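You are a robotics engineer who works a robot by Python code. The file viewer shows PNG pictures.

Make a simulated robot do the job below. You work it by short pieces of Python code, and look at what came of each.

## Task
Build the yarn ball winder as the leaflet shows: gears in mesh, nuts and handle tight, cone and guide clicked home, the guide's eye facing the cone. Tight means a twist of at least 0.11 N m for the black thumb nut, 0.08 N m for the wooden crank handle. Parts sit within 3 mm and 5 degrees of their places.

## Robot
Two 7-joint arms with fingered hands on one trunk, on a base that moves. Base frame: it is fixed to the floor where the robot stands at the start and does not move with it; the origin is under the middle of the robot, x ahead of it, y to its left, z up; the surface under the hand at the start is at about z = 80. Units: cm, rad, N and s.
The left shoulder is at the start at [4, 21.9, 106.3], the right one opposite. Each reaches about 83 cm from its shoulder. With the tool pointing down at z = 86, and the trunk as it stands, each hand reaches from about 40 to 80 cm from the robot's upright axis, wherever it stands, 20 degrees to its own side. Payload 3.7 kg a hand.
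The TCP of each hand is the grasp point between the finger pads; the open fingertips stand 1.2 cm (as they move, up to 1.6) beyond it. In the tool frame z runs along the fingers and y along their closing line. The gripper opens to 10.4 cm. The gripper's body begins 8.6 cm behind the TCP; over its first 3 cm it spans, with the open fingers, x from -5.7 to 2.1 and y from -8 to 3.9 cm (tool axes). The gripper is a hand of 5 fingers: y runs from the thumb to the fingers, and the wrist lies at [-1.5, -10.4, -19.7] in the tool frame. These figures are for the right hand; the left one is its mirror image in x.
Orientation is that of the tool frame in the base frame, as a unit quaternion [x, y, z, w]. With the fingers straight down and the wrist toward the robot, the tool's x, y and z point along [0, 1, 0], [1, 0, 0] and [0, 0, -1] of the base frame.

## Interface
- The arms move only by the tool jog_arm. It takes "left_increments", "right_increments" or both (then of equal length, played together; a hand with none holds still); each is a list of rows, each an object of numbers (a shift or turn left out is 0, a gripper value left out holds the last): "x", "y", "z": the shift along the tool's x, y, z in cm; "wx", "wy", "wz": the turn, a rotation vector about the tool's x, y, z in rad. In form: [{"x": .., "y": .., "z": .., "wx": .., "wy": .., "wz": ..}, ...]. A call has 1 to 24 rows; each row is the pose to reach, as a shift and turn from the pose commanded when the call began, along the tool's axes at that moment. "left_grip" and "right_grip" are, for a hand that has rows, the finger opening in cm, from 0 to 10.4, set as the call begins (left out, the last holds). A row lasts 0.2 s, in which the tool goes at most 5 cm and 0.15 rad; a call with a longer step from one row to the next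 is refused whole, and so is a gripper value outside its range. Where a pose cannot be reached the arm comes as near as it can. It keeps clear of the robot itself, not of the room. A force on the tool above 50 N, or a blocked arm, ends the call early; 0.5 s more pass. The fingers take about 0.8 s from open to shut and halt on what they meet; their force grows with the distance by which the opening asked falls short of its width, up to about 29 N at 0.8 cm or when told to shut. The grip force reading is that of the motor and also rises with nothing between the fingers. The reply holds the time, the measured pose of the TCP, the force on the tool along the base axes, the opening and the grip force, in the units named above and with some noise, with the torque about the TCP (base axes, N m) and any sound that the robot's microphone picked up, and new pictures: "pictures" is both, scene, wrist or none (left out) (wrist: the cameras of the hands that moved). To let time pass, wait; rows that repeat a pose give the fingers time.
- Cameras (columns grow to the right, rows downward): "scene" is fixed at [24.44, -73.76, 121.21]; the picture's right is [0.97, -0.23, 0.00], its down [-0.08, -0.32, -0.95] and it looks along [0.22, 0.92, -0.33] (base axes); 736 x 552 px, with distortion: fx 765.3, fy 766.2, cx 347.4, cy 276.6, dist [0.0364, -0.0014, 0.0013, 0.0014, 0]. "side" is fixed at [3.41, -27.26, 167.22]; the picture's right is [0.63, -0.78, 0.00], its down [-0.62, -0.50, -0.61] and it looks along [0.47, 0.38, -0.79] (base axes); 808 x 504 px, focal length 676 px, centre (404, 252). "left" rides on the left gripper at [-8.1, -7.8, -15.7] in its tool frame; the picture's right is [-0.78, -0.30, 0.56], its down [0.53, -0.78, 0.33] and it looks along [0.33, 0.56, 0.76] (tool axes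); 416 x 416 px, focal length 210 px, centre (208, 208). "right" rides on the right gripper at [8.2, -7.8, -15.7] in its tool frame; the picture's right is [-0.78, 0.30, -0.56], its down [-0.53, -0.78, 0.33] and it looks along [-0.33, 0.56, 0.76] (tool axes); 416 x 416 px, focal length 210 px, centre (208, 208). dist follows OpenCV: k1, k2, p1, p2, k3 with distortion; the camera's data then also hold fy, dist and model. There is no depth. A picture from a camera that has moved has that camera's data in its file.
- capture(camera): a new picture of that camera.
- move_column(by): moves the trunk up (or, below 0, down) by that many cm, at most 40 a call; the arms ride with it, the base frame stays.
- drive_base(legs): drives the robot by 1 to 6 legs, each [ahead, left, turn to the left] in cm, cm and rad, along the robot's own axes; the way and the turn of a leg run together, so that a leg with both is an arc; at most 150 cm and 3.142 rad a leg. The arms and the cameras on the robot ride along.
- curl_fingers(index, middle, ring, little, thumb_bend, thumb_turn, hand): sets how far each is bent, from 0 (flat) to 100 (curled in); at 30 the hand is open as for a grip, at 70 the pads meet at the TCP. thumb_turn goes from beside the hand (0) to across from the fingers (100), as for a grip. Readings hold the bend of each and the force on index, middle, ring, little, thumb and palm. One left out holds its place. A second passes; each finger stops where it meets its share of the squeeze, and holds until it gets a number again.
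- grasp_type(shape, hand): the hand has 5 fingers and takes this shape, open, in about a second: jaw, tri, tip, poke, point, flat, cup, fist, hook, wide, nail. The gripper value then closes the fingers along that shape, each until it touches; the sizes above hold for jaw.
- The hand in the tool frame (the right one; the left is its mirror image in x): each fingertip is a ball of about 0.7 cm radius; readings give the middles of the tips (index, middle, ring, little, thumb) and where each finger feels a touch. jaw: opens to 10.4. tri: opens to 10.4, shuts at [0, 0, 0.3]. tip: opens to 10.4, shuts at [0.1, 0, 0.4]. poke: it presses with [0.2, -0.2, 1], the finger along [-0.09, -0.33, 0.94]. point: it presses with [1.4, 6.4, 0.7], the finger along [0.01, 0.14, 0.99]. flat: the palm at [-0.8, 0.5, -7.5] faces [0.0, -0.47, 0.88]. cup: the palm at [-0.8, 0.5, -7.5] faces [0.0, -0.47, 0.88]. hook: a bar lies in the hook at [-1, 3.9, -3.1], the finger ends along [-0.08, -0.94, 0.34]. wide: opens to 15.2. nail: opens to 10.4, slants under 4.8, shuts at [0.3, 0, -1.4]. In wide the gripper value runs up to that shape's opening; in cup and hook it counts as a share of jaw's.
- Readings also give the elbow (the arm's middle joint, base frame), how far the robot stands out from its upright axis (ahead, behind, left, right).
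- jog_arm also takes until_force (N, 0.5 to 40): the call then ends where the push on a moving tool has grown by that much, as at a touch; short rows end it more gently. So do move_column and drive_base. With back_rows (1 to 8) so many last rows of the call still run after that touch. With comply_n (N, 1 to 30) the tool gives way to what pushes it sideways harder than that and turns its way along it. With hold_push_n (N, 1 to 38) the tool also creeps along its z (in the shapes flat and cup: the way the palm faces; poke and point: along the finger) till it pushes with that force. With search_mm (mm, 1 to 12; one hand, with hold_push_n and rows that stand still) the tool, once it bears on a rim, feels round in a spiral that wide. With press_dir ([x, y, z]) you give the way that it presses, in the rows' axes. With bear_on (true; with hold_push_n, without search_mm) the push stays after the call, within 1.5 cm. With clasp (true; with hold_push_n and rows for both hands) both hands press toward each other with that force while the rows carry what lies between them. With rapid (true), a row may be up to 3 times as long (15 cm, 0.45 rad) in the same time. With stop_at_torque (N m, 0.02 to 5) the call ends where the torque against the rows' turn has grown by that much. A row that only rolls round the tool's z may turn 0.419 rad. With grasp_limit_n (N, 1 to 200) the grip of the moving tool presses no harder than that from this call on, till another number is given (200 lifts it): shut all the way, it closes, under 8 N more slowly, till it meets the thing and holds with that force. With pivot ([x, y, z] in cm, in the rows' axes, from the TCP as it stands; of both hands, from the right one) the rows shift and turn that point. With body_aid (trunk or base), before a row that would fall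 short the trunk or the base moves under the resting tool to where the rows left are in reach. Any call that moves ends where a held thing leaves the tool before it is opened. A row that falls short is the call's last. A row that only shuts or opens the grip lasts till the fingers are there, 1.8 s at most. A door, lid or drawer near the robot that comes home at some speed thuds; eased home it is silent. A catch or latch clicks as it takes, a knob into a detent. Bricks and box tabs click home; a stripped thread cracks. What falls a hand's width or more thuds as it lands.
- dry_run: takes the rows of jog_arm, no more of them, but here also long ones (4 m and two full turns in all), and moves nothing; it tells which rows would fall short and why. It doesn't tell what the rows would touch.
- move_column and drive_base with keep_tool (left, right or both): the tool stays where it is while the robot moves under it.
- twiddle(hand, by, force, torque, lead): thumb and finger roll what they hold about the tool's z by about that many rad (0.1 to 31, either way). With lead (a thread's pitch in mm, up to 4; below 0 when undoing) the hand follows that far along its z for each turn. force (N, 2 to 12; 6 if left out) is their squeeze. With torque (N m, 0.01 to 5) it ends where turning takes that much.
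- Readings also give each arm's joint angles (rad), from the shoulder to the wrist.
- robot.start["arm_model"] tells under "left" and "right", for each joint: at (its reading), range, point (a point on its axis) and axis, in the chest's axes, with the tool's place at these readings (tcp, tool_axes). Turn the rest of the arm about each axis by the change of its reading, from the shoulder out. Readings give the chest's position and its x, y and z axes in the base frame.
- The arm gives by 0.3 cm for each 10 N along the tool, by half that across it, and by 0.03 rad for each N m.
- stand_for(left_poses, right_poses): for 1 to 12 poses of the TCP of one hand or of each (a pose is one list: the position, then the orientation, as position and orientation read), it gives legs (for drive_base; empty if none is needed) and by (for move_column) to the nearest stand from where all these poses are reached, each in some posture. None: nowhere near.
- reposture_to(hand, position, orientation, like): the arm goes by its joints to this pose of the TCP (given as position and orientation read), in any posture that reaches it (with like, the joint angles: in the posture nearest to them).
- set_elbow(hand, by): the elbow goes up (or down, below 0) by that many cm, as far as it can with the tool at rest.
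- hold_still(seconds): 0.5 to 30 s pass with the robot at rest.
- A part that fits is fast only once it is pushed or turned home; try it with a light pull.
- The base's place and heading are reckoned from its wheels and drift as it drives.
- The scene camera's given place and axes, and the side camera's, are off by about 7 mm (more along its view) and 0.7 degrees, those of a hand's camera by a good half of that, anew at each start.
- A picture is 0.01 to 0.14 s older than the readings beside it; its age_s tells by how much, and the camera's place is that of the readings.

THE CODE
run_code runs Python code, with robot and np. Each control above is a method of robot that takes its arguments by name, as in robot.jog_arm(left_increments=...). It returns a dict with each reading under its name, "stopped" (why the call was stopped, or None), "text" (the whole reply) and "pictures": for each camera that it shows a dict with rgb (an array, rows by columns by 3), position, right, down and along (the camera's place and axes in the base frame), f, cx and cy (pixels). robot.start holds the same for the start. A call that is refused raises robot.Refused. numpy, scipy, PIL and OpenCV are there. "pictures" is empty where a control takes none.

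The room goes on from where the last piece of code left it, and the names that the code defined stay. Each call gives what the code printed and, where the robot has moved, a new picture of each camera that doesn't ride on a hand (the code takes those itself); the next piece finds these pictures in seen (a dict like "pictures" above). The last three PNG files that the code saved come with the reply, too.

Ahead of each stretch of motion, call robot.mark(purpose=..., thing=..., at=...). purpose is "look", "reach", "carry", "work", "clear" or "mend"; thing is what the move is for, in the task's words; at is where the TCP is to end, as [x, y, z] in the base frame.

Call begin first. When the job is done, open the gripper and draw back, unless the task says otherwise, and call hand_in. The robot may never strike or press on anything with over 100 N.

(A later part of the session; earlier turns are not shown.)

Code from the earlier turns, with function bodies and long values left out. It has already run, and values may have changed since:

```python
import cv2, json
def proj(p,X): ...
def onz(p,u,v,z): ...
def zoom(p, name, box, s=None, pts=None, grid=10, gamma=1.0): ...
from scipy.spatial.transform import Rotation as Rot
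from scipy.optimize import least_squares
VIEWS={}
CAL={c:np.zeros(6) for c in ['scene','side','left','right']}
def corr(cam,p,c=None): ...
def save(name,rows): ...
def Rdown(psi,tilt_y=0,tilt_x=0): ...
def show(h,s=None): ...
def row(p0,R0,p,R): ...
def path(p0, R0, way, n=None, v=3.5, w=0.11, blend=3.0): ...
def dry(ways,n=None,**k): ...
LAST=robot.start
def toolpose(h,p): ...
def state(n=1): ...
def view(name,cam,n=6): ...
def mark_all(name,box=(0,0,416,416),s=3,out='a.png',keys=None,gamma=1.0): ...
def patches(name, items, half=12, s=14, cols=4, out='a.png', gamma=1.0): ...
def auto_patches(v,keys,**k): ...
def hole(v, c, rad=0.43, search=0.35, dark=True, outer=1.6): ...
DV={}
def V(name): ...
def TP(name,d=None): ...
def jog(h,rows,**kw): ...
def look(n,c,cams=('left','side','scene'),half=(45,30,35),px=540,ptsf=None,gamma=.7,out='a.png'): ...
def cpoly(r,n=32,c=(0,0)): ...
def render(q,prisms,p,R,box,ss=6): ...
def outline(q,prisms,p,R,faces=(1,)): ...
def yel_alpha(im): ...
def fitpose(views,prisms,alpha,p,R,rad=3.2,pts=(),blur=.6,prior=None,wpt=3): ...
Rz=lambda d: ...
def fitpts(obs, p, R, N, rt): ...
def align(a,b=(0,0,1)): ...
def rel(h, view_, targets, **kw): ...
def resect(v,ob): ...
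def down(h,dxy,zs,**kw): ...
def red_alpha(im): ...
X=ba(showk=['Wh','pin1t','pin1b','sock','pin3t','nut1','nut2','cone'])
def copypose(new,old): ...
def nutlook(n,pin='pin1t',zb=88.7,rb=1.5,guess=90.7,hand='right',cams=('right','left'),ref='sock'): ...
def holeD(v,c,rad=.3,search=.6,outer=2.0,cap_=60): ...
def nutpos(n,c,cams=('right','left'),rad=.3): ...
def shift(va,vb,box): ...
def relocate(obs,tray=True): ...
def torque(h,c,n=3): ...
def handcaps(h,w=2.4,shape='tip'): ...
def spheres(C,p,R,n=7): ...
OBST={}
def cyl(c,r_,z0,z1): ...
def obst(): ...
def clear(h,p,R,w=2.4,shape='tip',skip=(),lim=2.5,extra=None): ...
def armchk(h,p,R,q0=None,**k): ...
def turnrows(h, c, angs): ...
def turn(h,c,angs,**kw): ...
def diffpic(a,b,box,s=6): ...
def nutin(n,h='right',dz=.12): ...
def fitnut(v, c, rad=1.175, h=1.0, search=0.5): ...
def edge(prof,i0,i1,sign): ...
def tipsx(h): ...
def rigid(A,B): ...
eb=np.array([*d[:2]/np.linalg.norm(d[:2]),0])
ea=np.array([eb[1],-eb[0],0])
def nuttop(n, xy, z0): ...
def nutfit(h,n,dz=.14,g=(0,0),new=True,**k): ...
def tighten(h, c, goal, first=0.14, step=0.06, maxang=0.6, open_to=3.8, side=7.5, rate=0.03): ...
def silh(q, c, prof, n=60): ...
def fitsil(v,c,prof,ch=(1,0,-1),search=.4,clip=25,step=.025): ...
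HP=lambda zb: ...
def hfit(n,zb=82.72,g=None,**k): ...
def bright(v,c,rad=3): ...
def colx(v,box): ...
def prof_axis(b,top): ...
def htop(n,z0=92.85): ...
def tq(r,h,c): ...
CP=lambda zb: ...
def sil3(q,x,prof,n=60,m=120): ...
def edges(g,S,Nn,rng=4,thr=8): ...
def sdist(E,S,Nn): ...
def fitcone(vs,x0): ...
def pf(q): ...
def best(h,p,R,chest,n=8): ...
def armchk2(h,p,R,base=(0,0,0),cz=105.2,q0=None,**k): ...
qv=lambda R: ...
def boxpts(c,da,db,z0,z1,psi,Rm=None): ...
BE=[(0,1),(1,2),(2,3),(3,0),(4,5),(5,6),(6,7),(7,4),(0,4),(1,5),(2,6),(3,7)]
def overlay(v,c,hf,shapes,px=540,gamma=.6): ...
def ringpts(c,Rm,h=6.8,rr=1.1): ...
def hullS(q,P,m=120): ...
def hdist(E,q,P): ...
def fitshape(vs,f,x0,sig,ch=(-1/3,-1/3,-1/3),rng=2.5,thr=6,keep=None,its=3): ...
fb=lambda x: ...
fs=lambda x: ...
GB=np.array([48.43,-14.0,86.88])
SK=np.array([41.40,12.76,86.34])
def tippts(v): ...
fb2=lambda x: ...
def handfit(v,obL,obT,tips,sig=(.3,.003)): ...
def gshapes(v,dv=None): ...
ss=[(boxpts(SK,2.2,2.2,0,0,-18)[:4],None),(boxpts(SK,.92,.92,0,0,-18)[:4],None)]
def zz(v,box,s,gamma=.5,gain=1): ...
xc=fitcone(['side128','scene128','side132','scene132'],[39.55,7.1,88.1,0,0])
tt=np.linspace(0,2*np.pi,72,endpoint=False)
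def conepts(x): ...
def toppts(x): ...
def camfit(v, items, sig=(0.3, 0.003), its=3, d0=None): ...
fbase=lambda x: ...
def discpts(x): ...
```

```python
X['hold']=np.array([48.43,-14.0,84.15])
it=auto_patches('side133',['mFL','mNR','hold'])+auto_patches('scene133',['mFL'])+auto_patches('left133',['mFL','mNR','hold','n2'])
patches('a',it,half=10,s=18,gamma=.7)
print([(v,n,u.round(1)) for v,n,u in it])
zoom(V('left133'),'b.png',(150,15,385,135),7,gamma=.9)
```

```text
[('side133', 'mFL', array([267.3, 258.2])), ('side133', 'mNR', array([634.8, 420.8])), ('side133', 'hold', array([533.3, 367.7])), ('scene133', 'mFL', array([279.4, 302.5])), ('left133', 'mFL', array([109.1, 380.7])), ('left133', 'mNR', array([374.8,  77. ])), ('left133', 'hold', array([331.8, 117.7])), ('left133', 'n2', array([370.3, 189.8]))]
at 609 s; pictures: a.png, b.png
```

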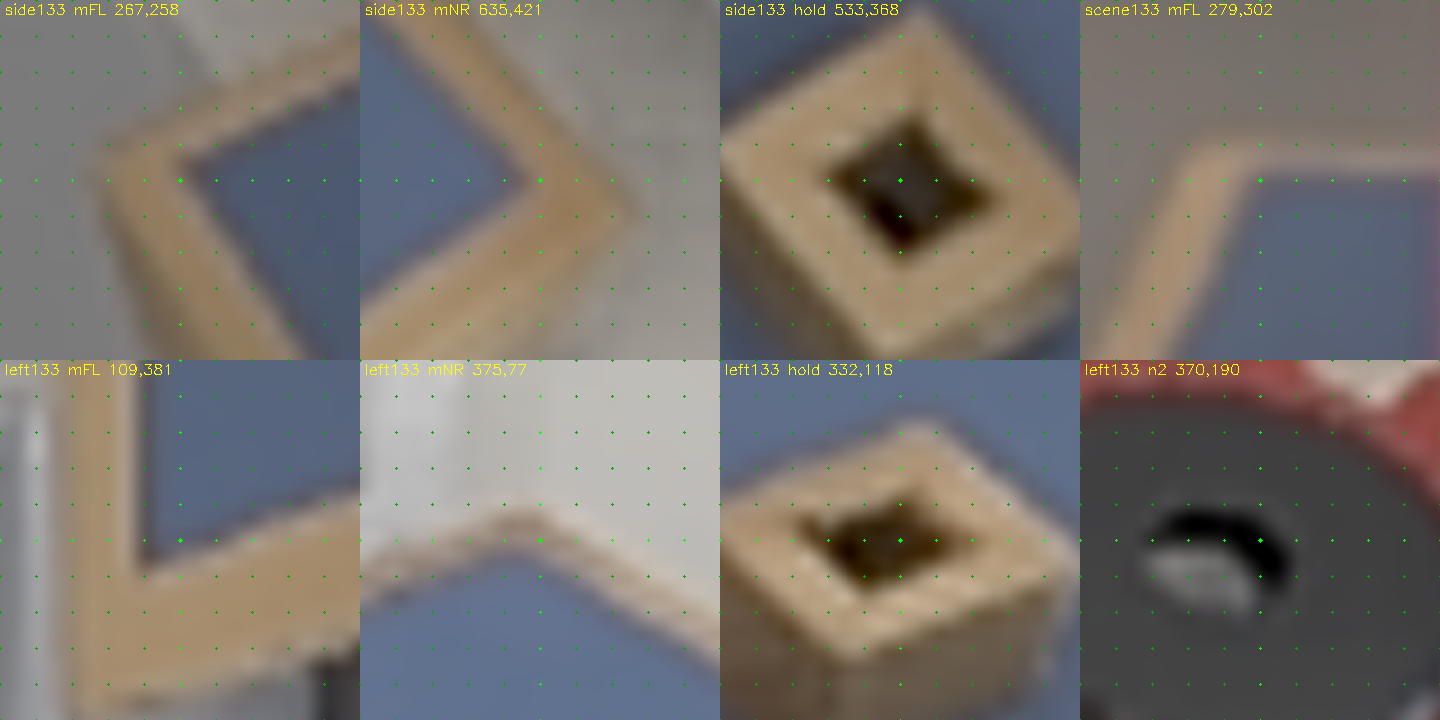

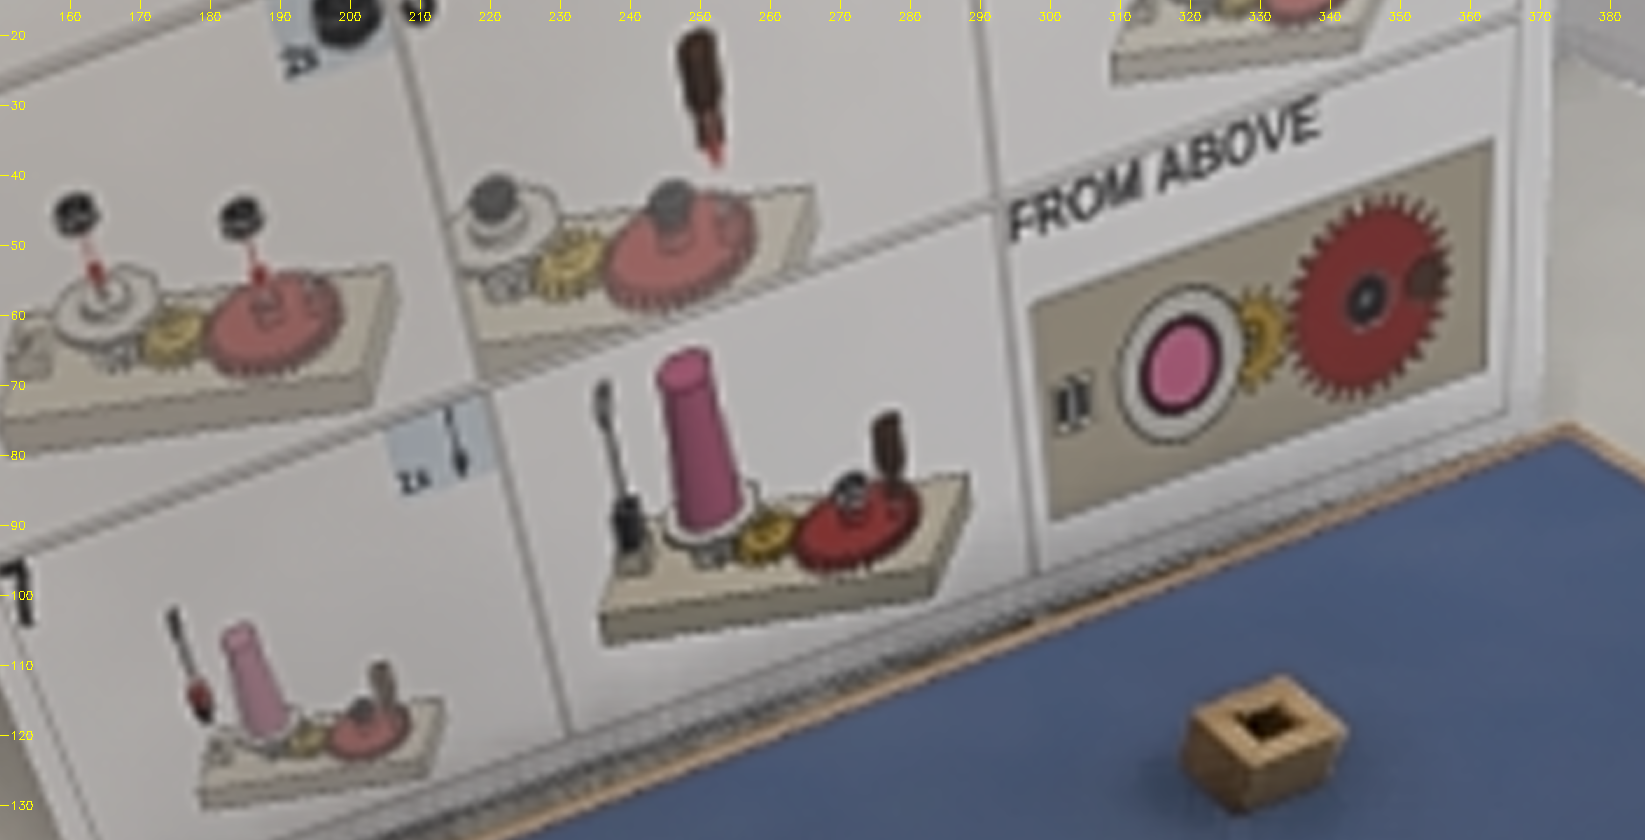

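```python
qs=V('side133')
X['mFL']=onz(qs,266.2,256.6,82.72);X['mNR']=onz(qs,635,421.1,82.72);X['hold']=onz(qs,533.6,368.5,84.15);X['n2']=np.array([36.46,-2.39,88.63]);DC=np.array([39.49,7.10,3.42])
def guidefit(v,obL,obG,g0,useDisc=True):
    cam,p=VIEWS[v];q=V(v)
    g=cv2.GaussianBlur(q['rgb'].astype(np.float32)@np.array((-1,0,1),np.float32),(0,0),.4);E=edges(g,*hullS(q,discpts(fitshape([v],discpts,DC,[.4,.4,.1],ch=(-1,0,1),thr=3,rng=3)),80),2,3)
    def res(x):
        d=x[:6];q=corr(cam,p,CAL[cam]+d);r=list(d/np.array([.3]*3+[.003]*3))
        for k,uv in obL.items(): r+=list((proj(q,X[k])-uv)/.5)
        r+=list(hdist(E,q,discpts(DC))/1.2)
        top=x[6:9];ax=np.array([x[9],x[10],1.]);ax/=np.linalg.norm(ax)
        for vv,h,uv,sg in obG: r+=list((proj(q if vv==v else V(vv),top+h*ax)-uv)/sg)
        return np.array(r)
    s=least_squares(res,np.r_[np.zeros(6),g0,0,0],loss='soft_l1',f_scale=1.5);x=s.x;DV[v]=x[:6]
    ax=np.array([x[9],x[10],1.]);ax/=np.linalg.norm(ax);tip=x[6:9]-3.88*ax
    print('true-read',TP(v)[0]-toolpose(cam,p)[0],'res L',np.round(s.fun[6:6+2*len(obL)],1),'res G',np.round(s.fun[-2*len(obG):],1))
    print('block top',x[6:9],'lean a,b deg',np.degrees([ax@ea,ax@eb]),'tip',tip,'tip-SK a,b,z',np.round([(tip-SK)@ea,(tip-SK)@eb,(tip-SK)[2]],2));return x[6:9],ax
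# check of the same picks on the guide standing in its holder
q=V('left131');print('in holder',proj(q,GB),proj(q,GB+[0,0,6.8]),'picked (209.6,240.1) (186.3,195.75)')
print(proj(V('side128'),GB+[0,0,6.8]),proj(V('scene128'),GB+[0,0,6.8]))
gt,ax=guidefit('left133',dict(mFL=(106.6,383.2),mNR=(374.2,77.2),hold=(331.4,118.0),n2=(367.6,191.0)),[('left133',0,(209.7,239.1),.5),('left133',6.8,(184.25,192.25),1.0),('side133',6.8,(348.7,241.3),.4),('scene133',6.8,(314.2,227.7),.4),('side133',0,(350.6,273.3),.7)],[41.4,12.5,91])
A=Rot.from_rotvec(np.cross([0,0,1],ax)).as_matrix()@Rz(72)
gs=[(boxpts(gt,1.42,1.42,-2.68,0,0,A),BE),(boxpts(gt,.8,.8,-3.88,-2.68,0,A),BE),(ringpts(gt,A),None)]+ss
save('a.png',[[overlay('scene133',SK+[0,0,11],30,gs),overlay('side133',SK+[0,0,5],33,gs,gamma=.45),overlay('left133',SK+[0,0,7],54,gs)]])
```

```text
in holder [208.6  239.63] [185.48 195.27] picked (209.6,240.1) (186.3,195.75)
[545.08 332.07] [447.99 339.95]
[39.52  7.37  3.38] med px 0.18 {'left133': 48}
true-read [-0.07 -0.2   0.2 ] res L [-1.5 -1.6 -1.1 -0.1 -0.6  0.5 -0.   0.3] res G [ 0.1  0.2 -0.4 -0.1  0.3  0.1 -0.3  0.1  0.3 -0.4]
block top [41.27 12.35 91.12] lean a,b deg [1.99 0.98] tip [41.12 12.33 87.25] tip-SK a,b,z [-0.13 -0.5   0.91]
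at 609 s; pictures: a.png
```

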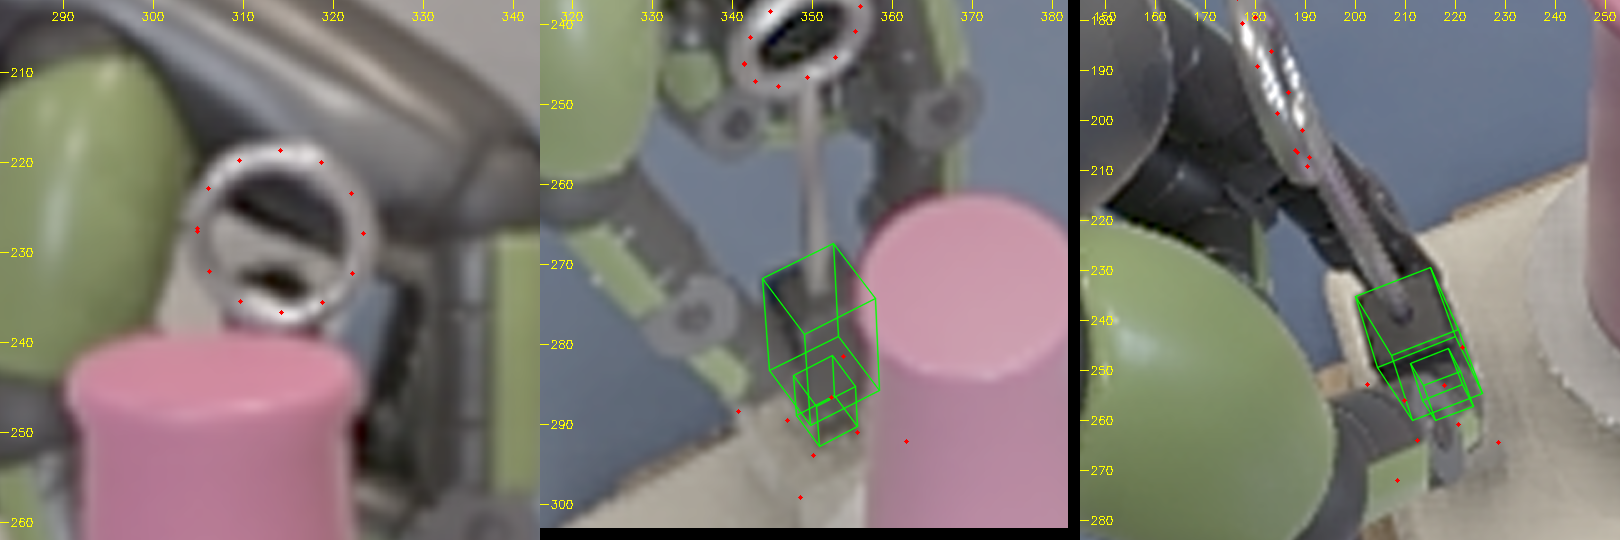

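```python
p,R=TP('left133');tip=gt-3.88*ax
Rc=Rot.from_rotvec(np.cross(ax,[0,0,1])).as_matrix()
tt_=SK+[0,0,.35];pT=tt_+Rc@(p-tip);RT=Rc@R
print(pT-p)
robot.mark(purpose='carry',thing='guide',at=[41.5,13.2,88.4])
def mid(t): return (p+(pT-p)*t,R@Rot.from_rotvec(Rot.from_matrix(R.T@RT).as_rotvec()*t).as_matrix())
r=rel('left','left133',[mid(.3),mid(.7),mid(1)])
for c in('left','side','scene'): view(c+'134',c,20)
s=show('left');print(s['left'][0]-toolpose(*VIEWS['left133'])[0])
DV['left134']=DV['left133'].copy()
it=auto_patches('left134',['mFL','mNR','hold','n2'])+[('left134','top',(210,239)),('left134','ring1',(178,172)),('left134','ring2',(190,213))]
p2,R2=TP('left134');g2=p2+R2@R.T@(gt-p);a2=R2@R.T@ax
it+=[('side134','ring',proj(V('side134'),g2+6.8*a2)),('scene134','ring',proj(V('scene134'),g2+6.8*a2)),('side134','top',proj(V('side134'),g2)),('side134','tip',proj(V('side134'),g2-3.88*a2))]
patches('a',it,half=12,s=16,gamma=.5);print([(v,n,np.round(u,1)) for v,n,u in it]);print('by readings',g2-3.88*a2-SK)
```

```text
[ 0.17  0.42 -0.55]
t 609.7 stopped: None | p [41.48, 13.0, 89.52] F [0.1, -0.1, -0.3] M [-0.03, -0.01, 0.01] w 1.21 gf 12.1 ff [10.3, 0.0, 0.0, 0.1, 10.3, 0.0]
  > left_touch: [[-0.2, 0.83, 0.37], -, -, -, [-0.21, -0.75, 0.27]]
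  > left joints allow a turn about the tool's z of: [0.175, -1.92]
left p [41.55 13.02 89.53] yaw -17.9 z-axis [-0.09 -0.37 -0.92] F [ 0.1 -0.1 -0.3] M [-0.03 -0.01  0.01] w 1.21 ff [10.3  0.   0.   0.1 10.3  0. ] q [ 0.94  1.49 -1.36  2.36  0.78 -0.63  1.24] chest [  0.05  -0.13 117.08]
[ 0.12  0.24 -0.49]
[('left134', 'mFL', array([106. , 385.5])), ('left134', 'mNR', array([376.8,  75.4])), ('left134', 'hold', array([334.3, 116.2])), ('left134', 'n2', array([373.9, 186.1])), ('left134', 'top', array([210, 239])), ('left134', 'ring1', array([178, 172])), ('left134', 'ring2', array([190, 213])), ('side134', 'ring', array([347.1, 243.4])), ('scene134', 'ring', array([312.7, 231.3])), ('side134', 'top', array([350.1, 273.8])), ('side134', 'tip', array([351.7, 289.7]))]
by readings [-0.07 -0.18  0.4 ]
at 610 s; pictures: scene, side, a.png
```

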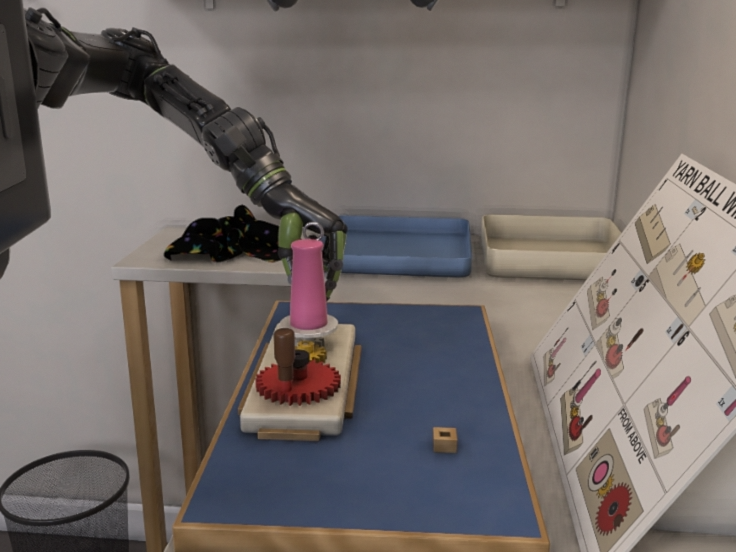

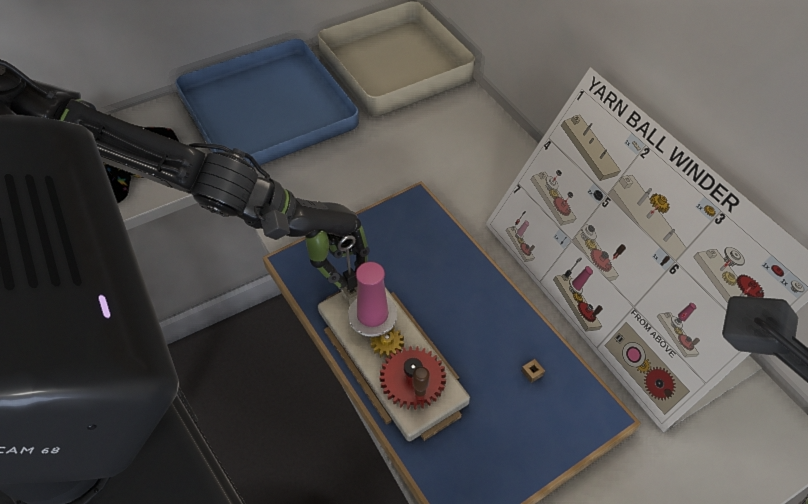

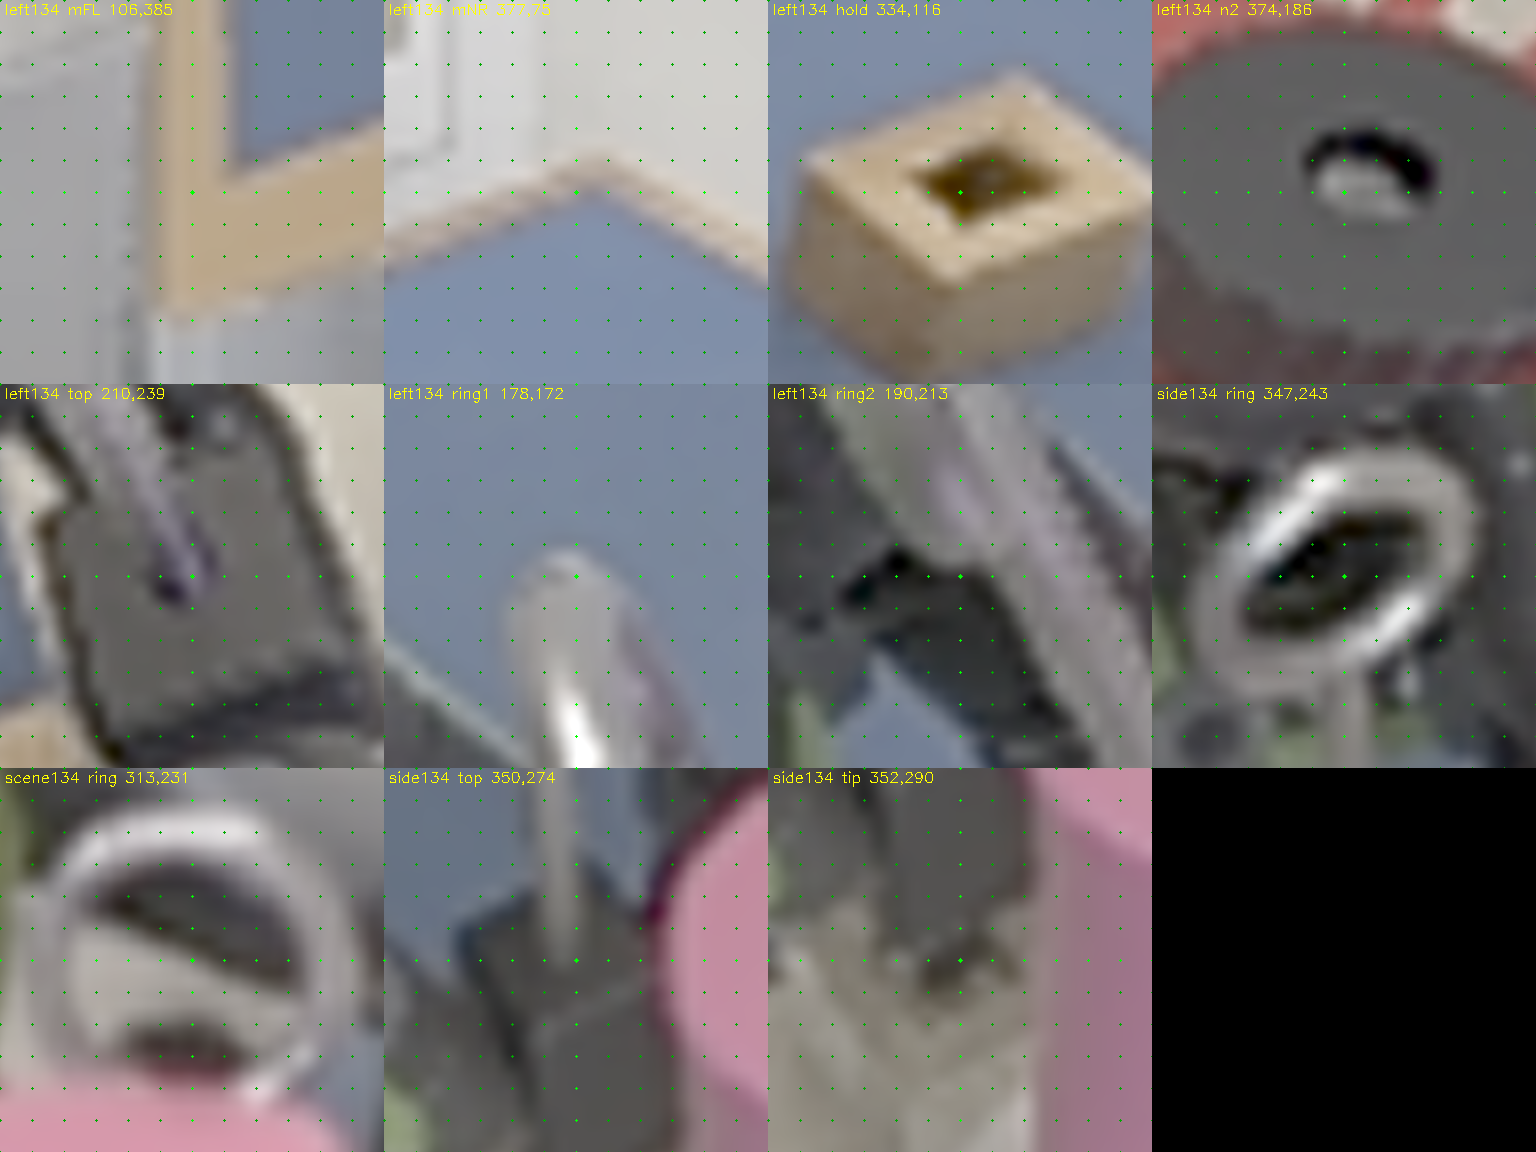

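```python
gt,ax=guidefit('left134',dict(mFL=(108.3,384.5),mNR=(378.2,74.6),hold=(335.5,115.4),n2=(375.5,184.8)),[('left134',0,(209.7,238.9),.5),('left134',6.8,(183.9,191.5),1.0),('side134',6.8,(346.4,242.9),.4),('scene134',6.8,(312.7,231.4),.4),('side134',0,(349.4,273.9),.7)],[41.4,12.7,90.6])
A=Rot.from_rotvec(np.cross([0,0,1],ax)).as_matrix()@Rz(72)
gs=[(boxpts(gt,1.42,1.42,-2.68,0,0,A),BE),(boxpts(gt,.8,.8,-3.88,-2.68,0,A),BE),(ringpts(gt,A),None)]+ss
save('a.png',[[overlay('scene134',SK+[0,0,11],30,gs),overlay('side134',SK+[0,0,5],33,gs,gamma=.45),overlay('left134',SK+[0,0,7],54,gs)]])
```

```text
[39.5   6.92  3.41] med px 0.17 {'left134': 47}
true-read [-0.08 -0.02  0.17] res L [-1.7 -0.9 -0.7  0.1 -0.3  0.1 -0.2  0. ] res G [ 0.3  0.1  0.1  0.3  0.   0.   0.2 -0.1 -0.  -0.8]
block top [41.38 12.75 90.58] lean a,b deg [0.4  0.27] tip [41.35 12.74 86.7 ] tip-SK a,b,z [-0.04 -0.03  0.36]
at 610 s; pictures: a.png
```

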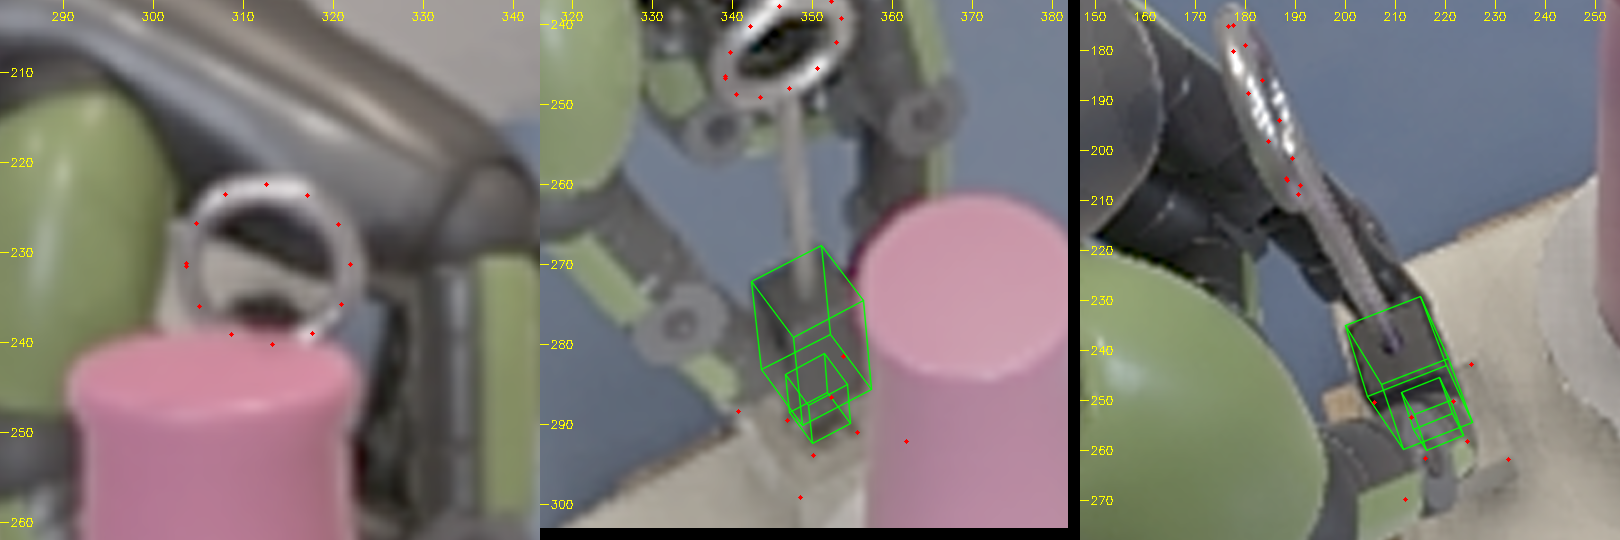

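```python
robot.mark(purpose='carry',thing='guide',at=[41.5,13.0,88.0])
r=down('left',(0.04,0.02),[.15,.3,.45,.6,.8,1.0,1.2,1.35,1.5,1.6],until_force=2.5)
for c in('left','side','scene'): view(c+'135',c,16)
s=show('left');print(s['left'][0]-toolpose(*VIEWS['left134'])[0])
DV['left135']=DV['left134'].copy()
p,R=TP('left134');p2,R2=TP('left135');g2=p2+R2@R.T@(gt-p);a2=R2@R.T@ax;print('by readings',g2-3.88*a2-SK)
A=Rot.from_rotvec(np.cross([0,0,1],a2)).as_matrix()@Rz(72)
gs=[(boxpts(g2,1.42,1.42,-2.68,0,0,A),BE),(ringpts(g2,A),None)]+ss
save('a.png',[[overlay('scene135',SK+[0,0,11],30,gs),overlay('side135',SK+[0,0,5],33,gs,gamma=.45),overlay('left135',SK+[0,0,7],54,gs)]])
```

```text
t 612.0 stopped: stopped in row 9 (left hand): the force on the tool changed by as much as was asked; the commanded pose now lies on the row's line, as far along as the tool got | p [41.54, 13.07, 88.28] F [1.2, -2.1, -1.4] M [0.02, -0.04, 0.03] w 1.19 gf 12.2 ff [10.7, 0.0, 0.1, 0.0, 10.3, 0.1]
  > left_touch: [[-0.19, 0.83, 0.33], -, -, -, [-0.17, -0.7, 0.33]]
  > left joints allow a turn about the tool's z of: [0.175, -1.92]
  > heard: snap
  > stopped in row 9 (left hand): the force on the tool changed by as much as was asked; the commanded pose now lies on the row's line, as far along as the tool got
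left p [41.53 13.15 88.27] yaw -17.9 z-axis [-0.09 -0.37 -0.92] F [ 1.2 -2.1 -1.4] M [ 0.02 -0.04  0.03] w 1.19 ff [10.7  0.   0.1  0.  10.3  0.1] q [ 0.91  1.48 -1.38  2.35  0.71 -0.61  1.28] chest [  0.06  -0.15 117.08]
[-0.02  0.13 -1.25]
by readings [-0.08  0.11 -0.9 ]
at 612 s; pictures: scene, side, a.png
```

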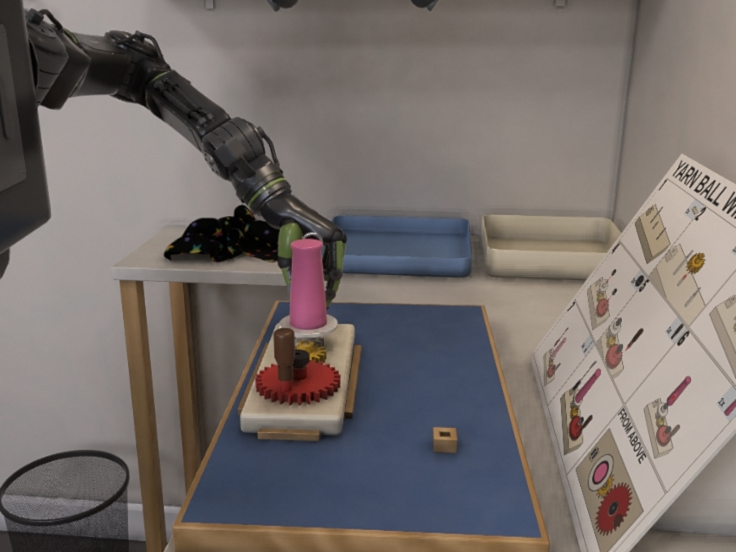

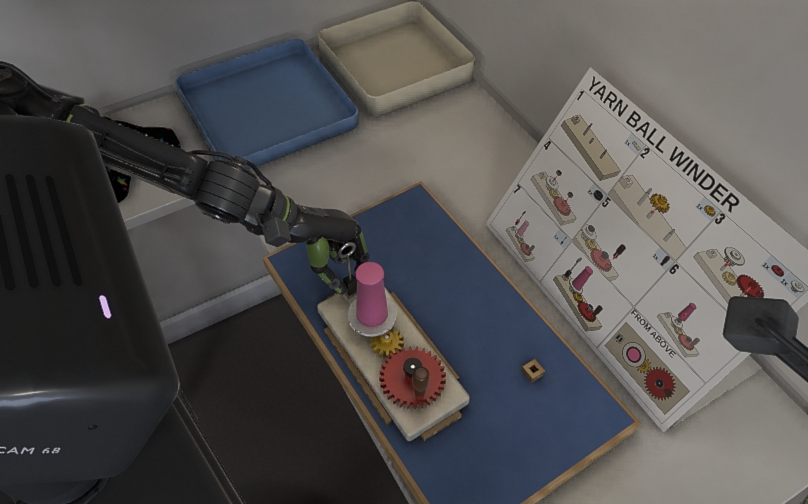

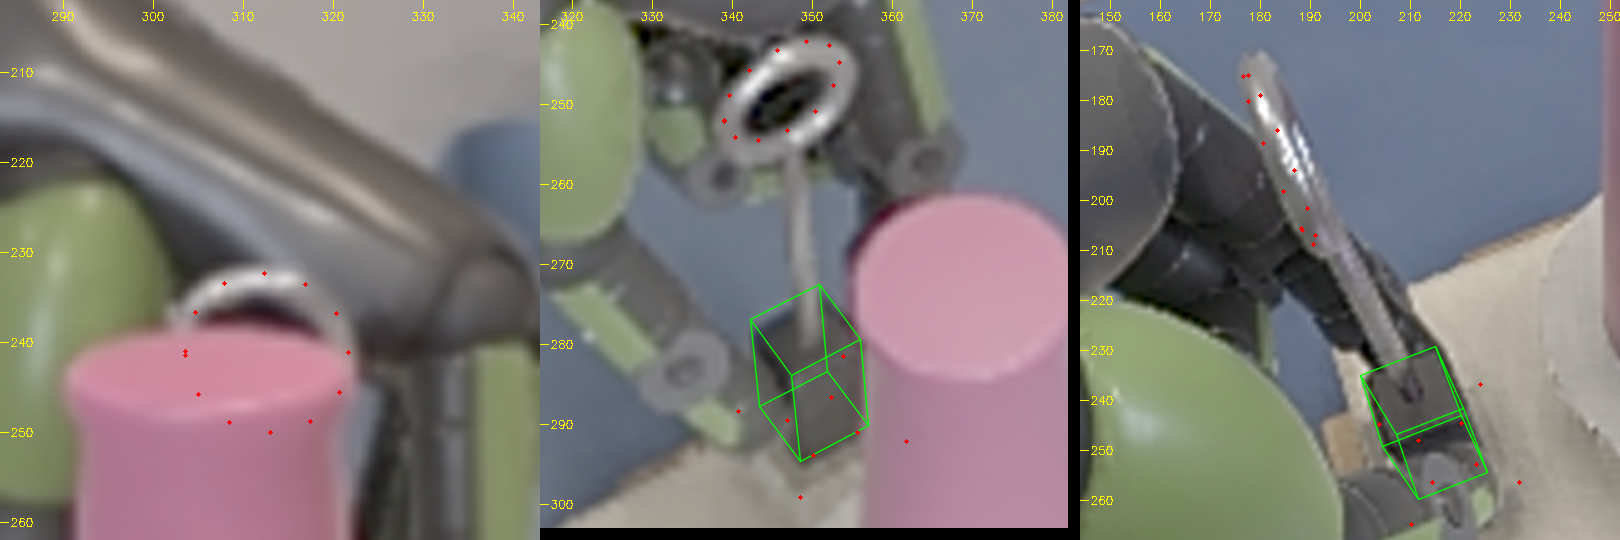

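```python
robot.mark(purpose='work',thing='guide',at=[41.58,13.0,88.05])
p,R=state()['left']
rw=row(p,R,p+[0.05,-0.09,0],R)
r=jog('left',[rw]*7,hold_push_n=8,press_dir=(R.T@[0,0,-1]).round(4).tolist())
print(r.get('left_mean force'))
for c in('left','side','scene'): view(c+'136',c,16)
s=show('left')
q=V('side135');cen=proj(q,g2+6.8*a2)
patches('a',[('side135','ring',cen),('side136','ring',cen),('scene135','ring',(313,236)),('scene136','ring',(313,236)),('side135','foot',(350,290)),('side136','foot',(350,290)),('left135','top',(210,245)),('left136','top',(210,245))],half=12,s=16,gamma=.5)
```

```text
t 613.5 stopped: None | p [41.42, 12.81, 88.15] F [-1.6, -0.5, 7.3] M [0.0, 0.06, -0.07] w 1.44 gf 11.6 ff [11.7, 0.0, 0.0, 0.0, 13.6, 0.0]
  > left_touch: [[-0.07, 0.73, 0.31], -, -, -, [-0.26, -0.9, 0.33]]
  > left joints allow a turn about the tool's z of: [0.175, -1.92]
[-2.03, -0.12, 8.03]
left p [41.61 13.05 88.06] yaw -18.0 z-axis [-0.09 -0.37 -0.92] F [-1.6 -0.5  7.3] M [ 0.    0.06 -0.07] w 1.44 ff [11.7  0.   0.   0.  13.6  0. ] q [ 0.91  1.47 -1.38  2.34  0.7  -0.61  1.28] chest [  0.   -0.  117.1]
at 614 s; pictures: scene, side, a.png
```

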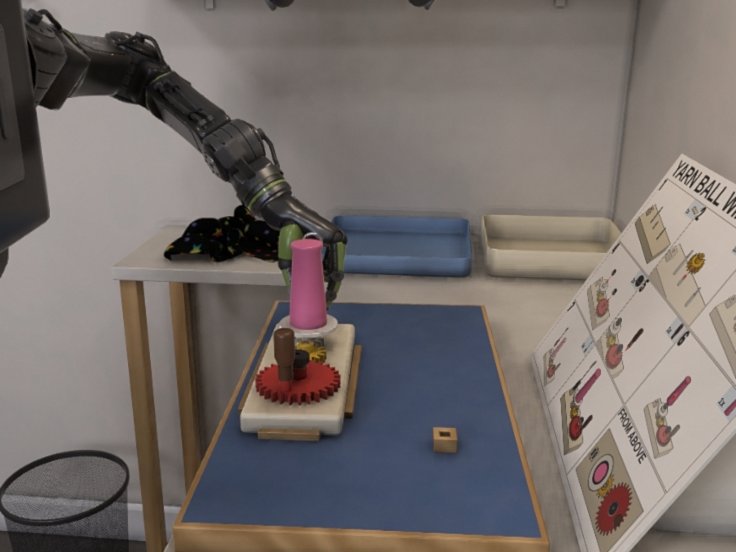

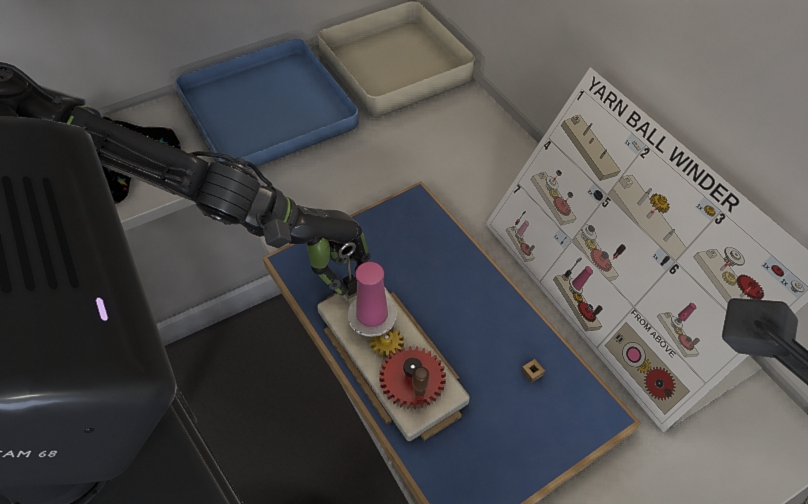

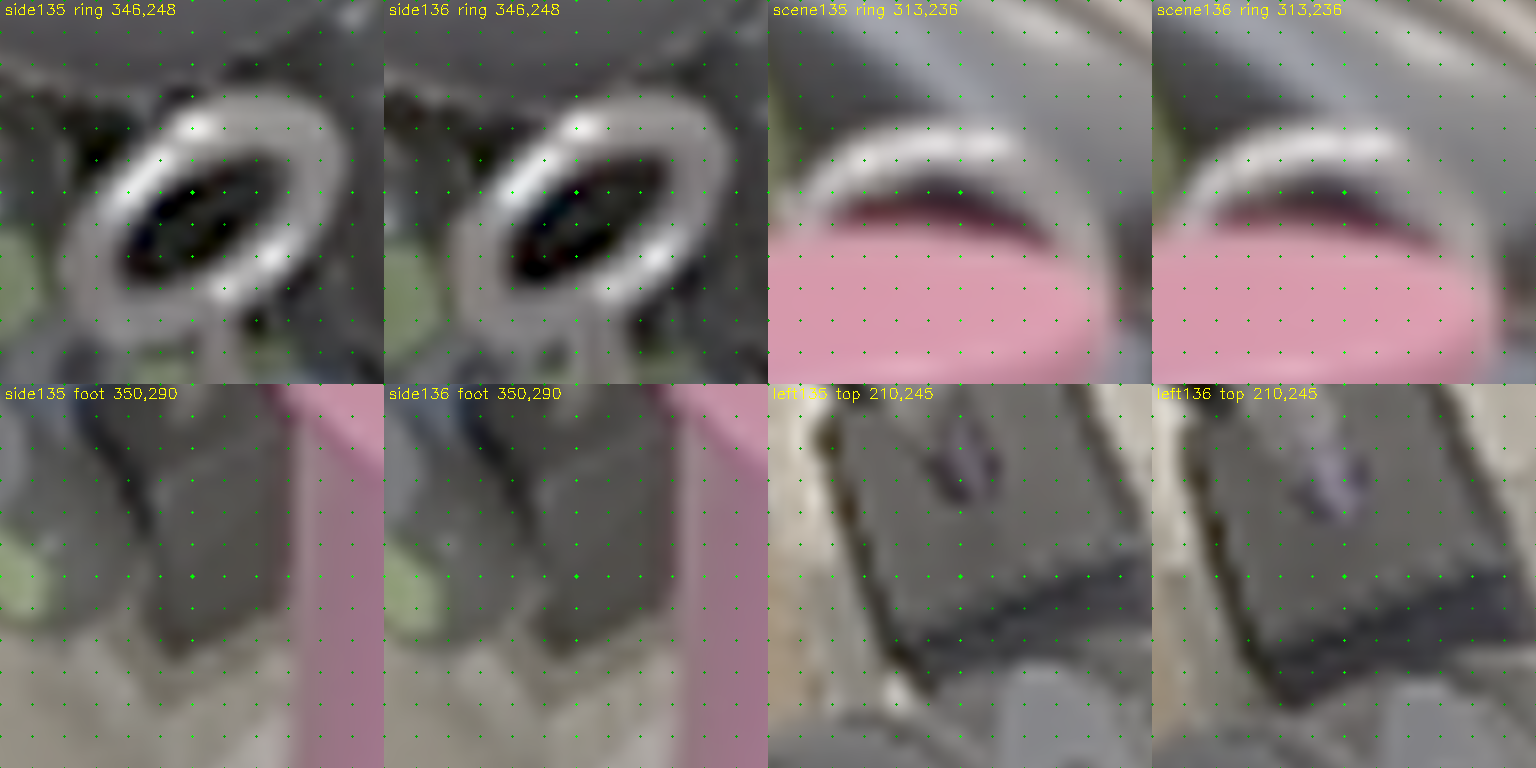

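```python
robot.mark(purpose='work',thing='guide',at=[41.45,12.9,88.35])
r=down('left',(-0.04,0.0),[-.3,-.6,-.78,-.78,-.78,-.78])
print(r.get('left_mean force'))
for c in('side','scene'): view(c+'137',c,16)
patches('a',[('side136','ring',cen),('side137','ring',cen),('scene136','ring',(313,236)),('scene137','ring',(313,236))],half=12,s=16,gamma=.5)
```

```text
t 614.8 stopped: None | p [41.53, 12.99, 88.38] F [-0.7, 0.1, -5.4] M [0.01, 0.0, 0.03] w 1.28 gf 12.2 ff [9.8, 0.1, 0.1, 0.1, 9.3, 0.1]
  > left_touch: [[-0.2, 0.79, 0.5], -, -, -, [-0.1, -0.75, 0.32]]
  > left joints allow a turn about the tool's z of: [0.175, -1.92]
[0.16, 0.02, -4.41]
at 615 s; pictures: scene, side, a.png
```

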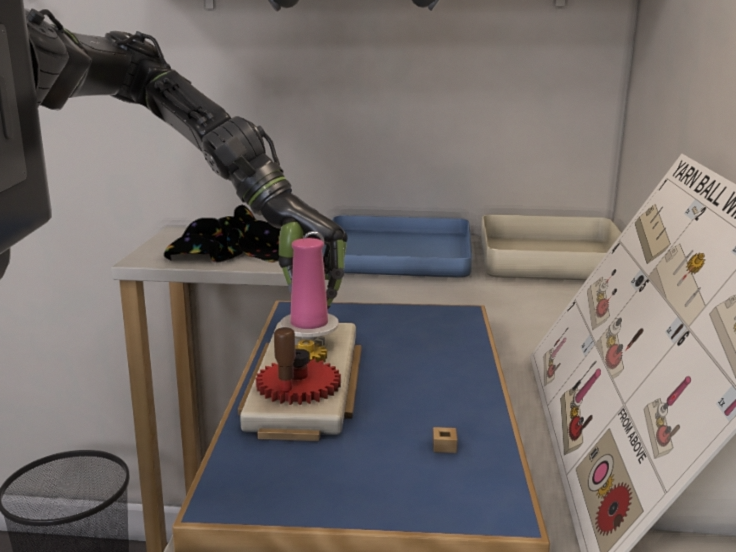

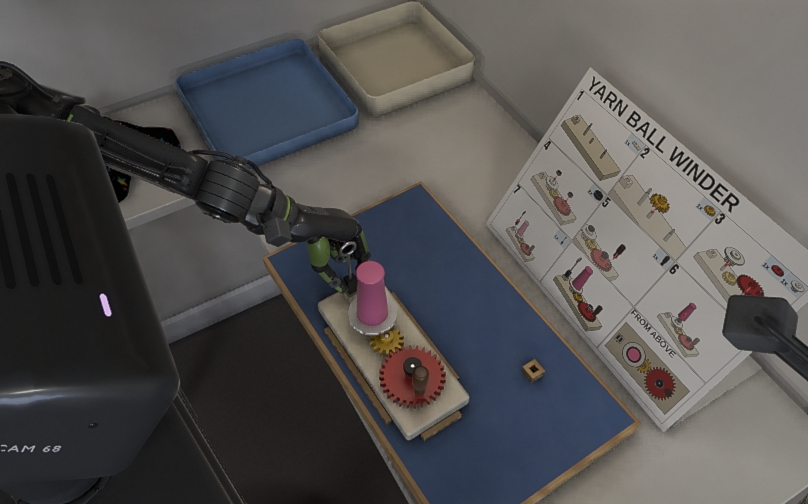

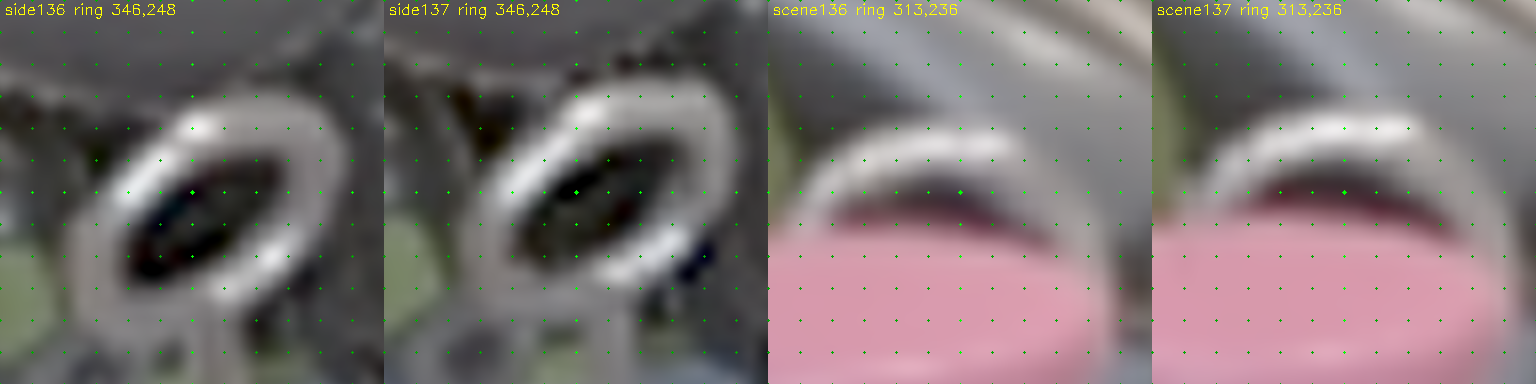

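```python
robot.mark(purpose='clear',thing='guide',at=[41.5,12.97,88.2])
r=down('left',(0,0),[.2,.4])
r=jog('left',[{}],left_grip=4.6)
for c in('left','side','scene'): view(c+'138',c,12)
s=show('left');p,R=s['left']
Gs=np.array([41.38,12.78,89.2])
OBST.update(gblk=cyl(Gs,1.0,86.3,89.2),wire=cyl(Gs,.25,89,95),ring1=cyl(Gs+ea*1.1,.25,95.3,96.7),ring2=cyl(Gs-ea*1.1,.25,95.3,96.7),ring3=cyl(Gs,.7,94.7,97.3))
W={'left':[(p-R[:,2]*5+eb*1.2,R),(np.array([47,24,107.]),Rdown(-18,-8))]}
dry(W);q0=LAST['left_joint angles']
for p_,R_ in path(p,R,W['left']):
    o=armchk2('left',p_,R_,(0,0,-14),117,q0,w=4.6,lim=4);q0=o[1];print(p_.round(1),o[0],o[2],o[3])
look(138,Gs+[0,0,2],half=(67,38,54))
```

```text
t 615.3 stopped: None | p [41.54, 13.0, 88.3] F [0.6, 0.0, -2.0] M [0.06, 0.0, 0.04] w 1.28 gf 11.6 ff [9.7, 0.0, 0.0, 0.0, 10.1, 0.0]
  > left_touch: [[-0.2, 0.82, 0.38], -, -, -, [-0.1, -0.79, 0.31]]
  > left joints allow a turn about the tool's z of: [0.175, -1.92]
t 616.8 stopped: None | p [41.37, 12.92, 88.28] F [-0.1, 0.3, 0.3] M [0.0, 0.01, 0.02] w 4.62 gf 0.0 ff [0.1, 0.0, 0.1, 0.0, 0.0, 0.1]
  > left joints allow a turn about the tool's z of: [0.175, -1.92]
left p [41.57 13.05 88.08] yaw -17.9 z-axis [-0.08 -0.37 -0.92] F [-0.1  0.3  0.3] M [0.   0.01 0.02] w 4.62 ff [0.1 0.  0.1 0.  0.  0.1] q [ 0.9   1.48 -1.37  2.35  0.7  -0.62  1.29] chest [  0.04   0.   117.07]
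10 rows: every row is in reach
left fingertips at the last pose, as now bent (base frame): [[49.7, 22.9, 106.7], [47.0, 25.4, 111.6], [47.3, 27.2, 112.3], [47.5, 28.5, 112.7], [43.9, 24.7, 106.8]]
[41.7 13.6 88.9] err 0.00 mg 0.17 j3 [ 20.  50. 114.] {'disc': 2.8, 'sock': 1.5, 'gblk': 1.0, 'wire': 1.7, 'ring1': 2.1, 'ring2': 2.8, 'ring3': 1.9}
[42.  14.8 90.8] err 0.00 mg 0.17 j3 [ 19.  50. 116.] {'sock': 3.6, 'gblk': 1.9, 'wire': 2.4, 'ring1': 3.1, 'ring2': 3.6, 'ring3': 2.8}
[42.6 16.3 93.1] err 0.00 mg 0.17 j3 [ 18.  51. 118.] {'wire': 3.4, 'ring1': 3.6, 'ring2': 3.6, 'ring3': 3.4}
[43.3 17.6 95.5] err 0.00 mg 0.18 j3 [ 17.  51. 119.] {}
[44.1 19.  97.9] err 0.00 mg 0.20 j3 [ 17.  51. 120.] {}
[ 44.8  20.3 100.3] err 0.00 mg 0.23 j3 [ 16.  51. 120.] {}
[ 45.6  21.6 102.7] err 0.00 mg 0.27 j3 [ 17.  51. 120.] {}
[ 46.3  22.8 104.9] err 0.00 mg 0.32 j3 [ 17.  51. 120.] {}
[ 46.8  23.7 106.4] err 0.00 mg 0.35 j3 [ 17.  51. 122.] {}
[ 47.  24. 107.] err 0.00 mg 0.36 j3 [ 17.  51. 122.] {}
at 617 s; pictures: scene, side, a.png
```

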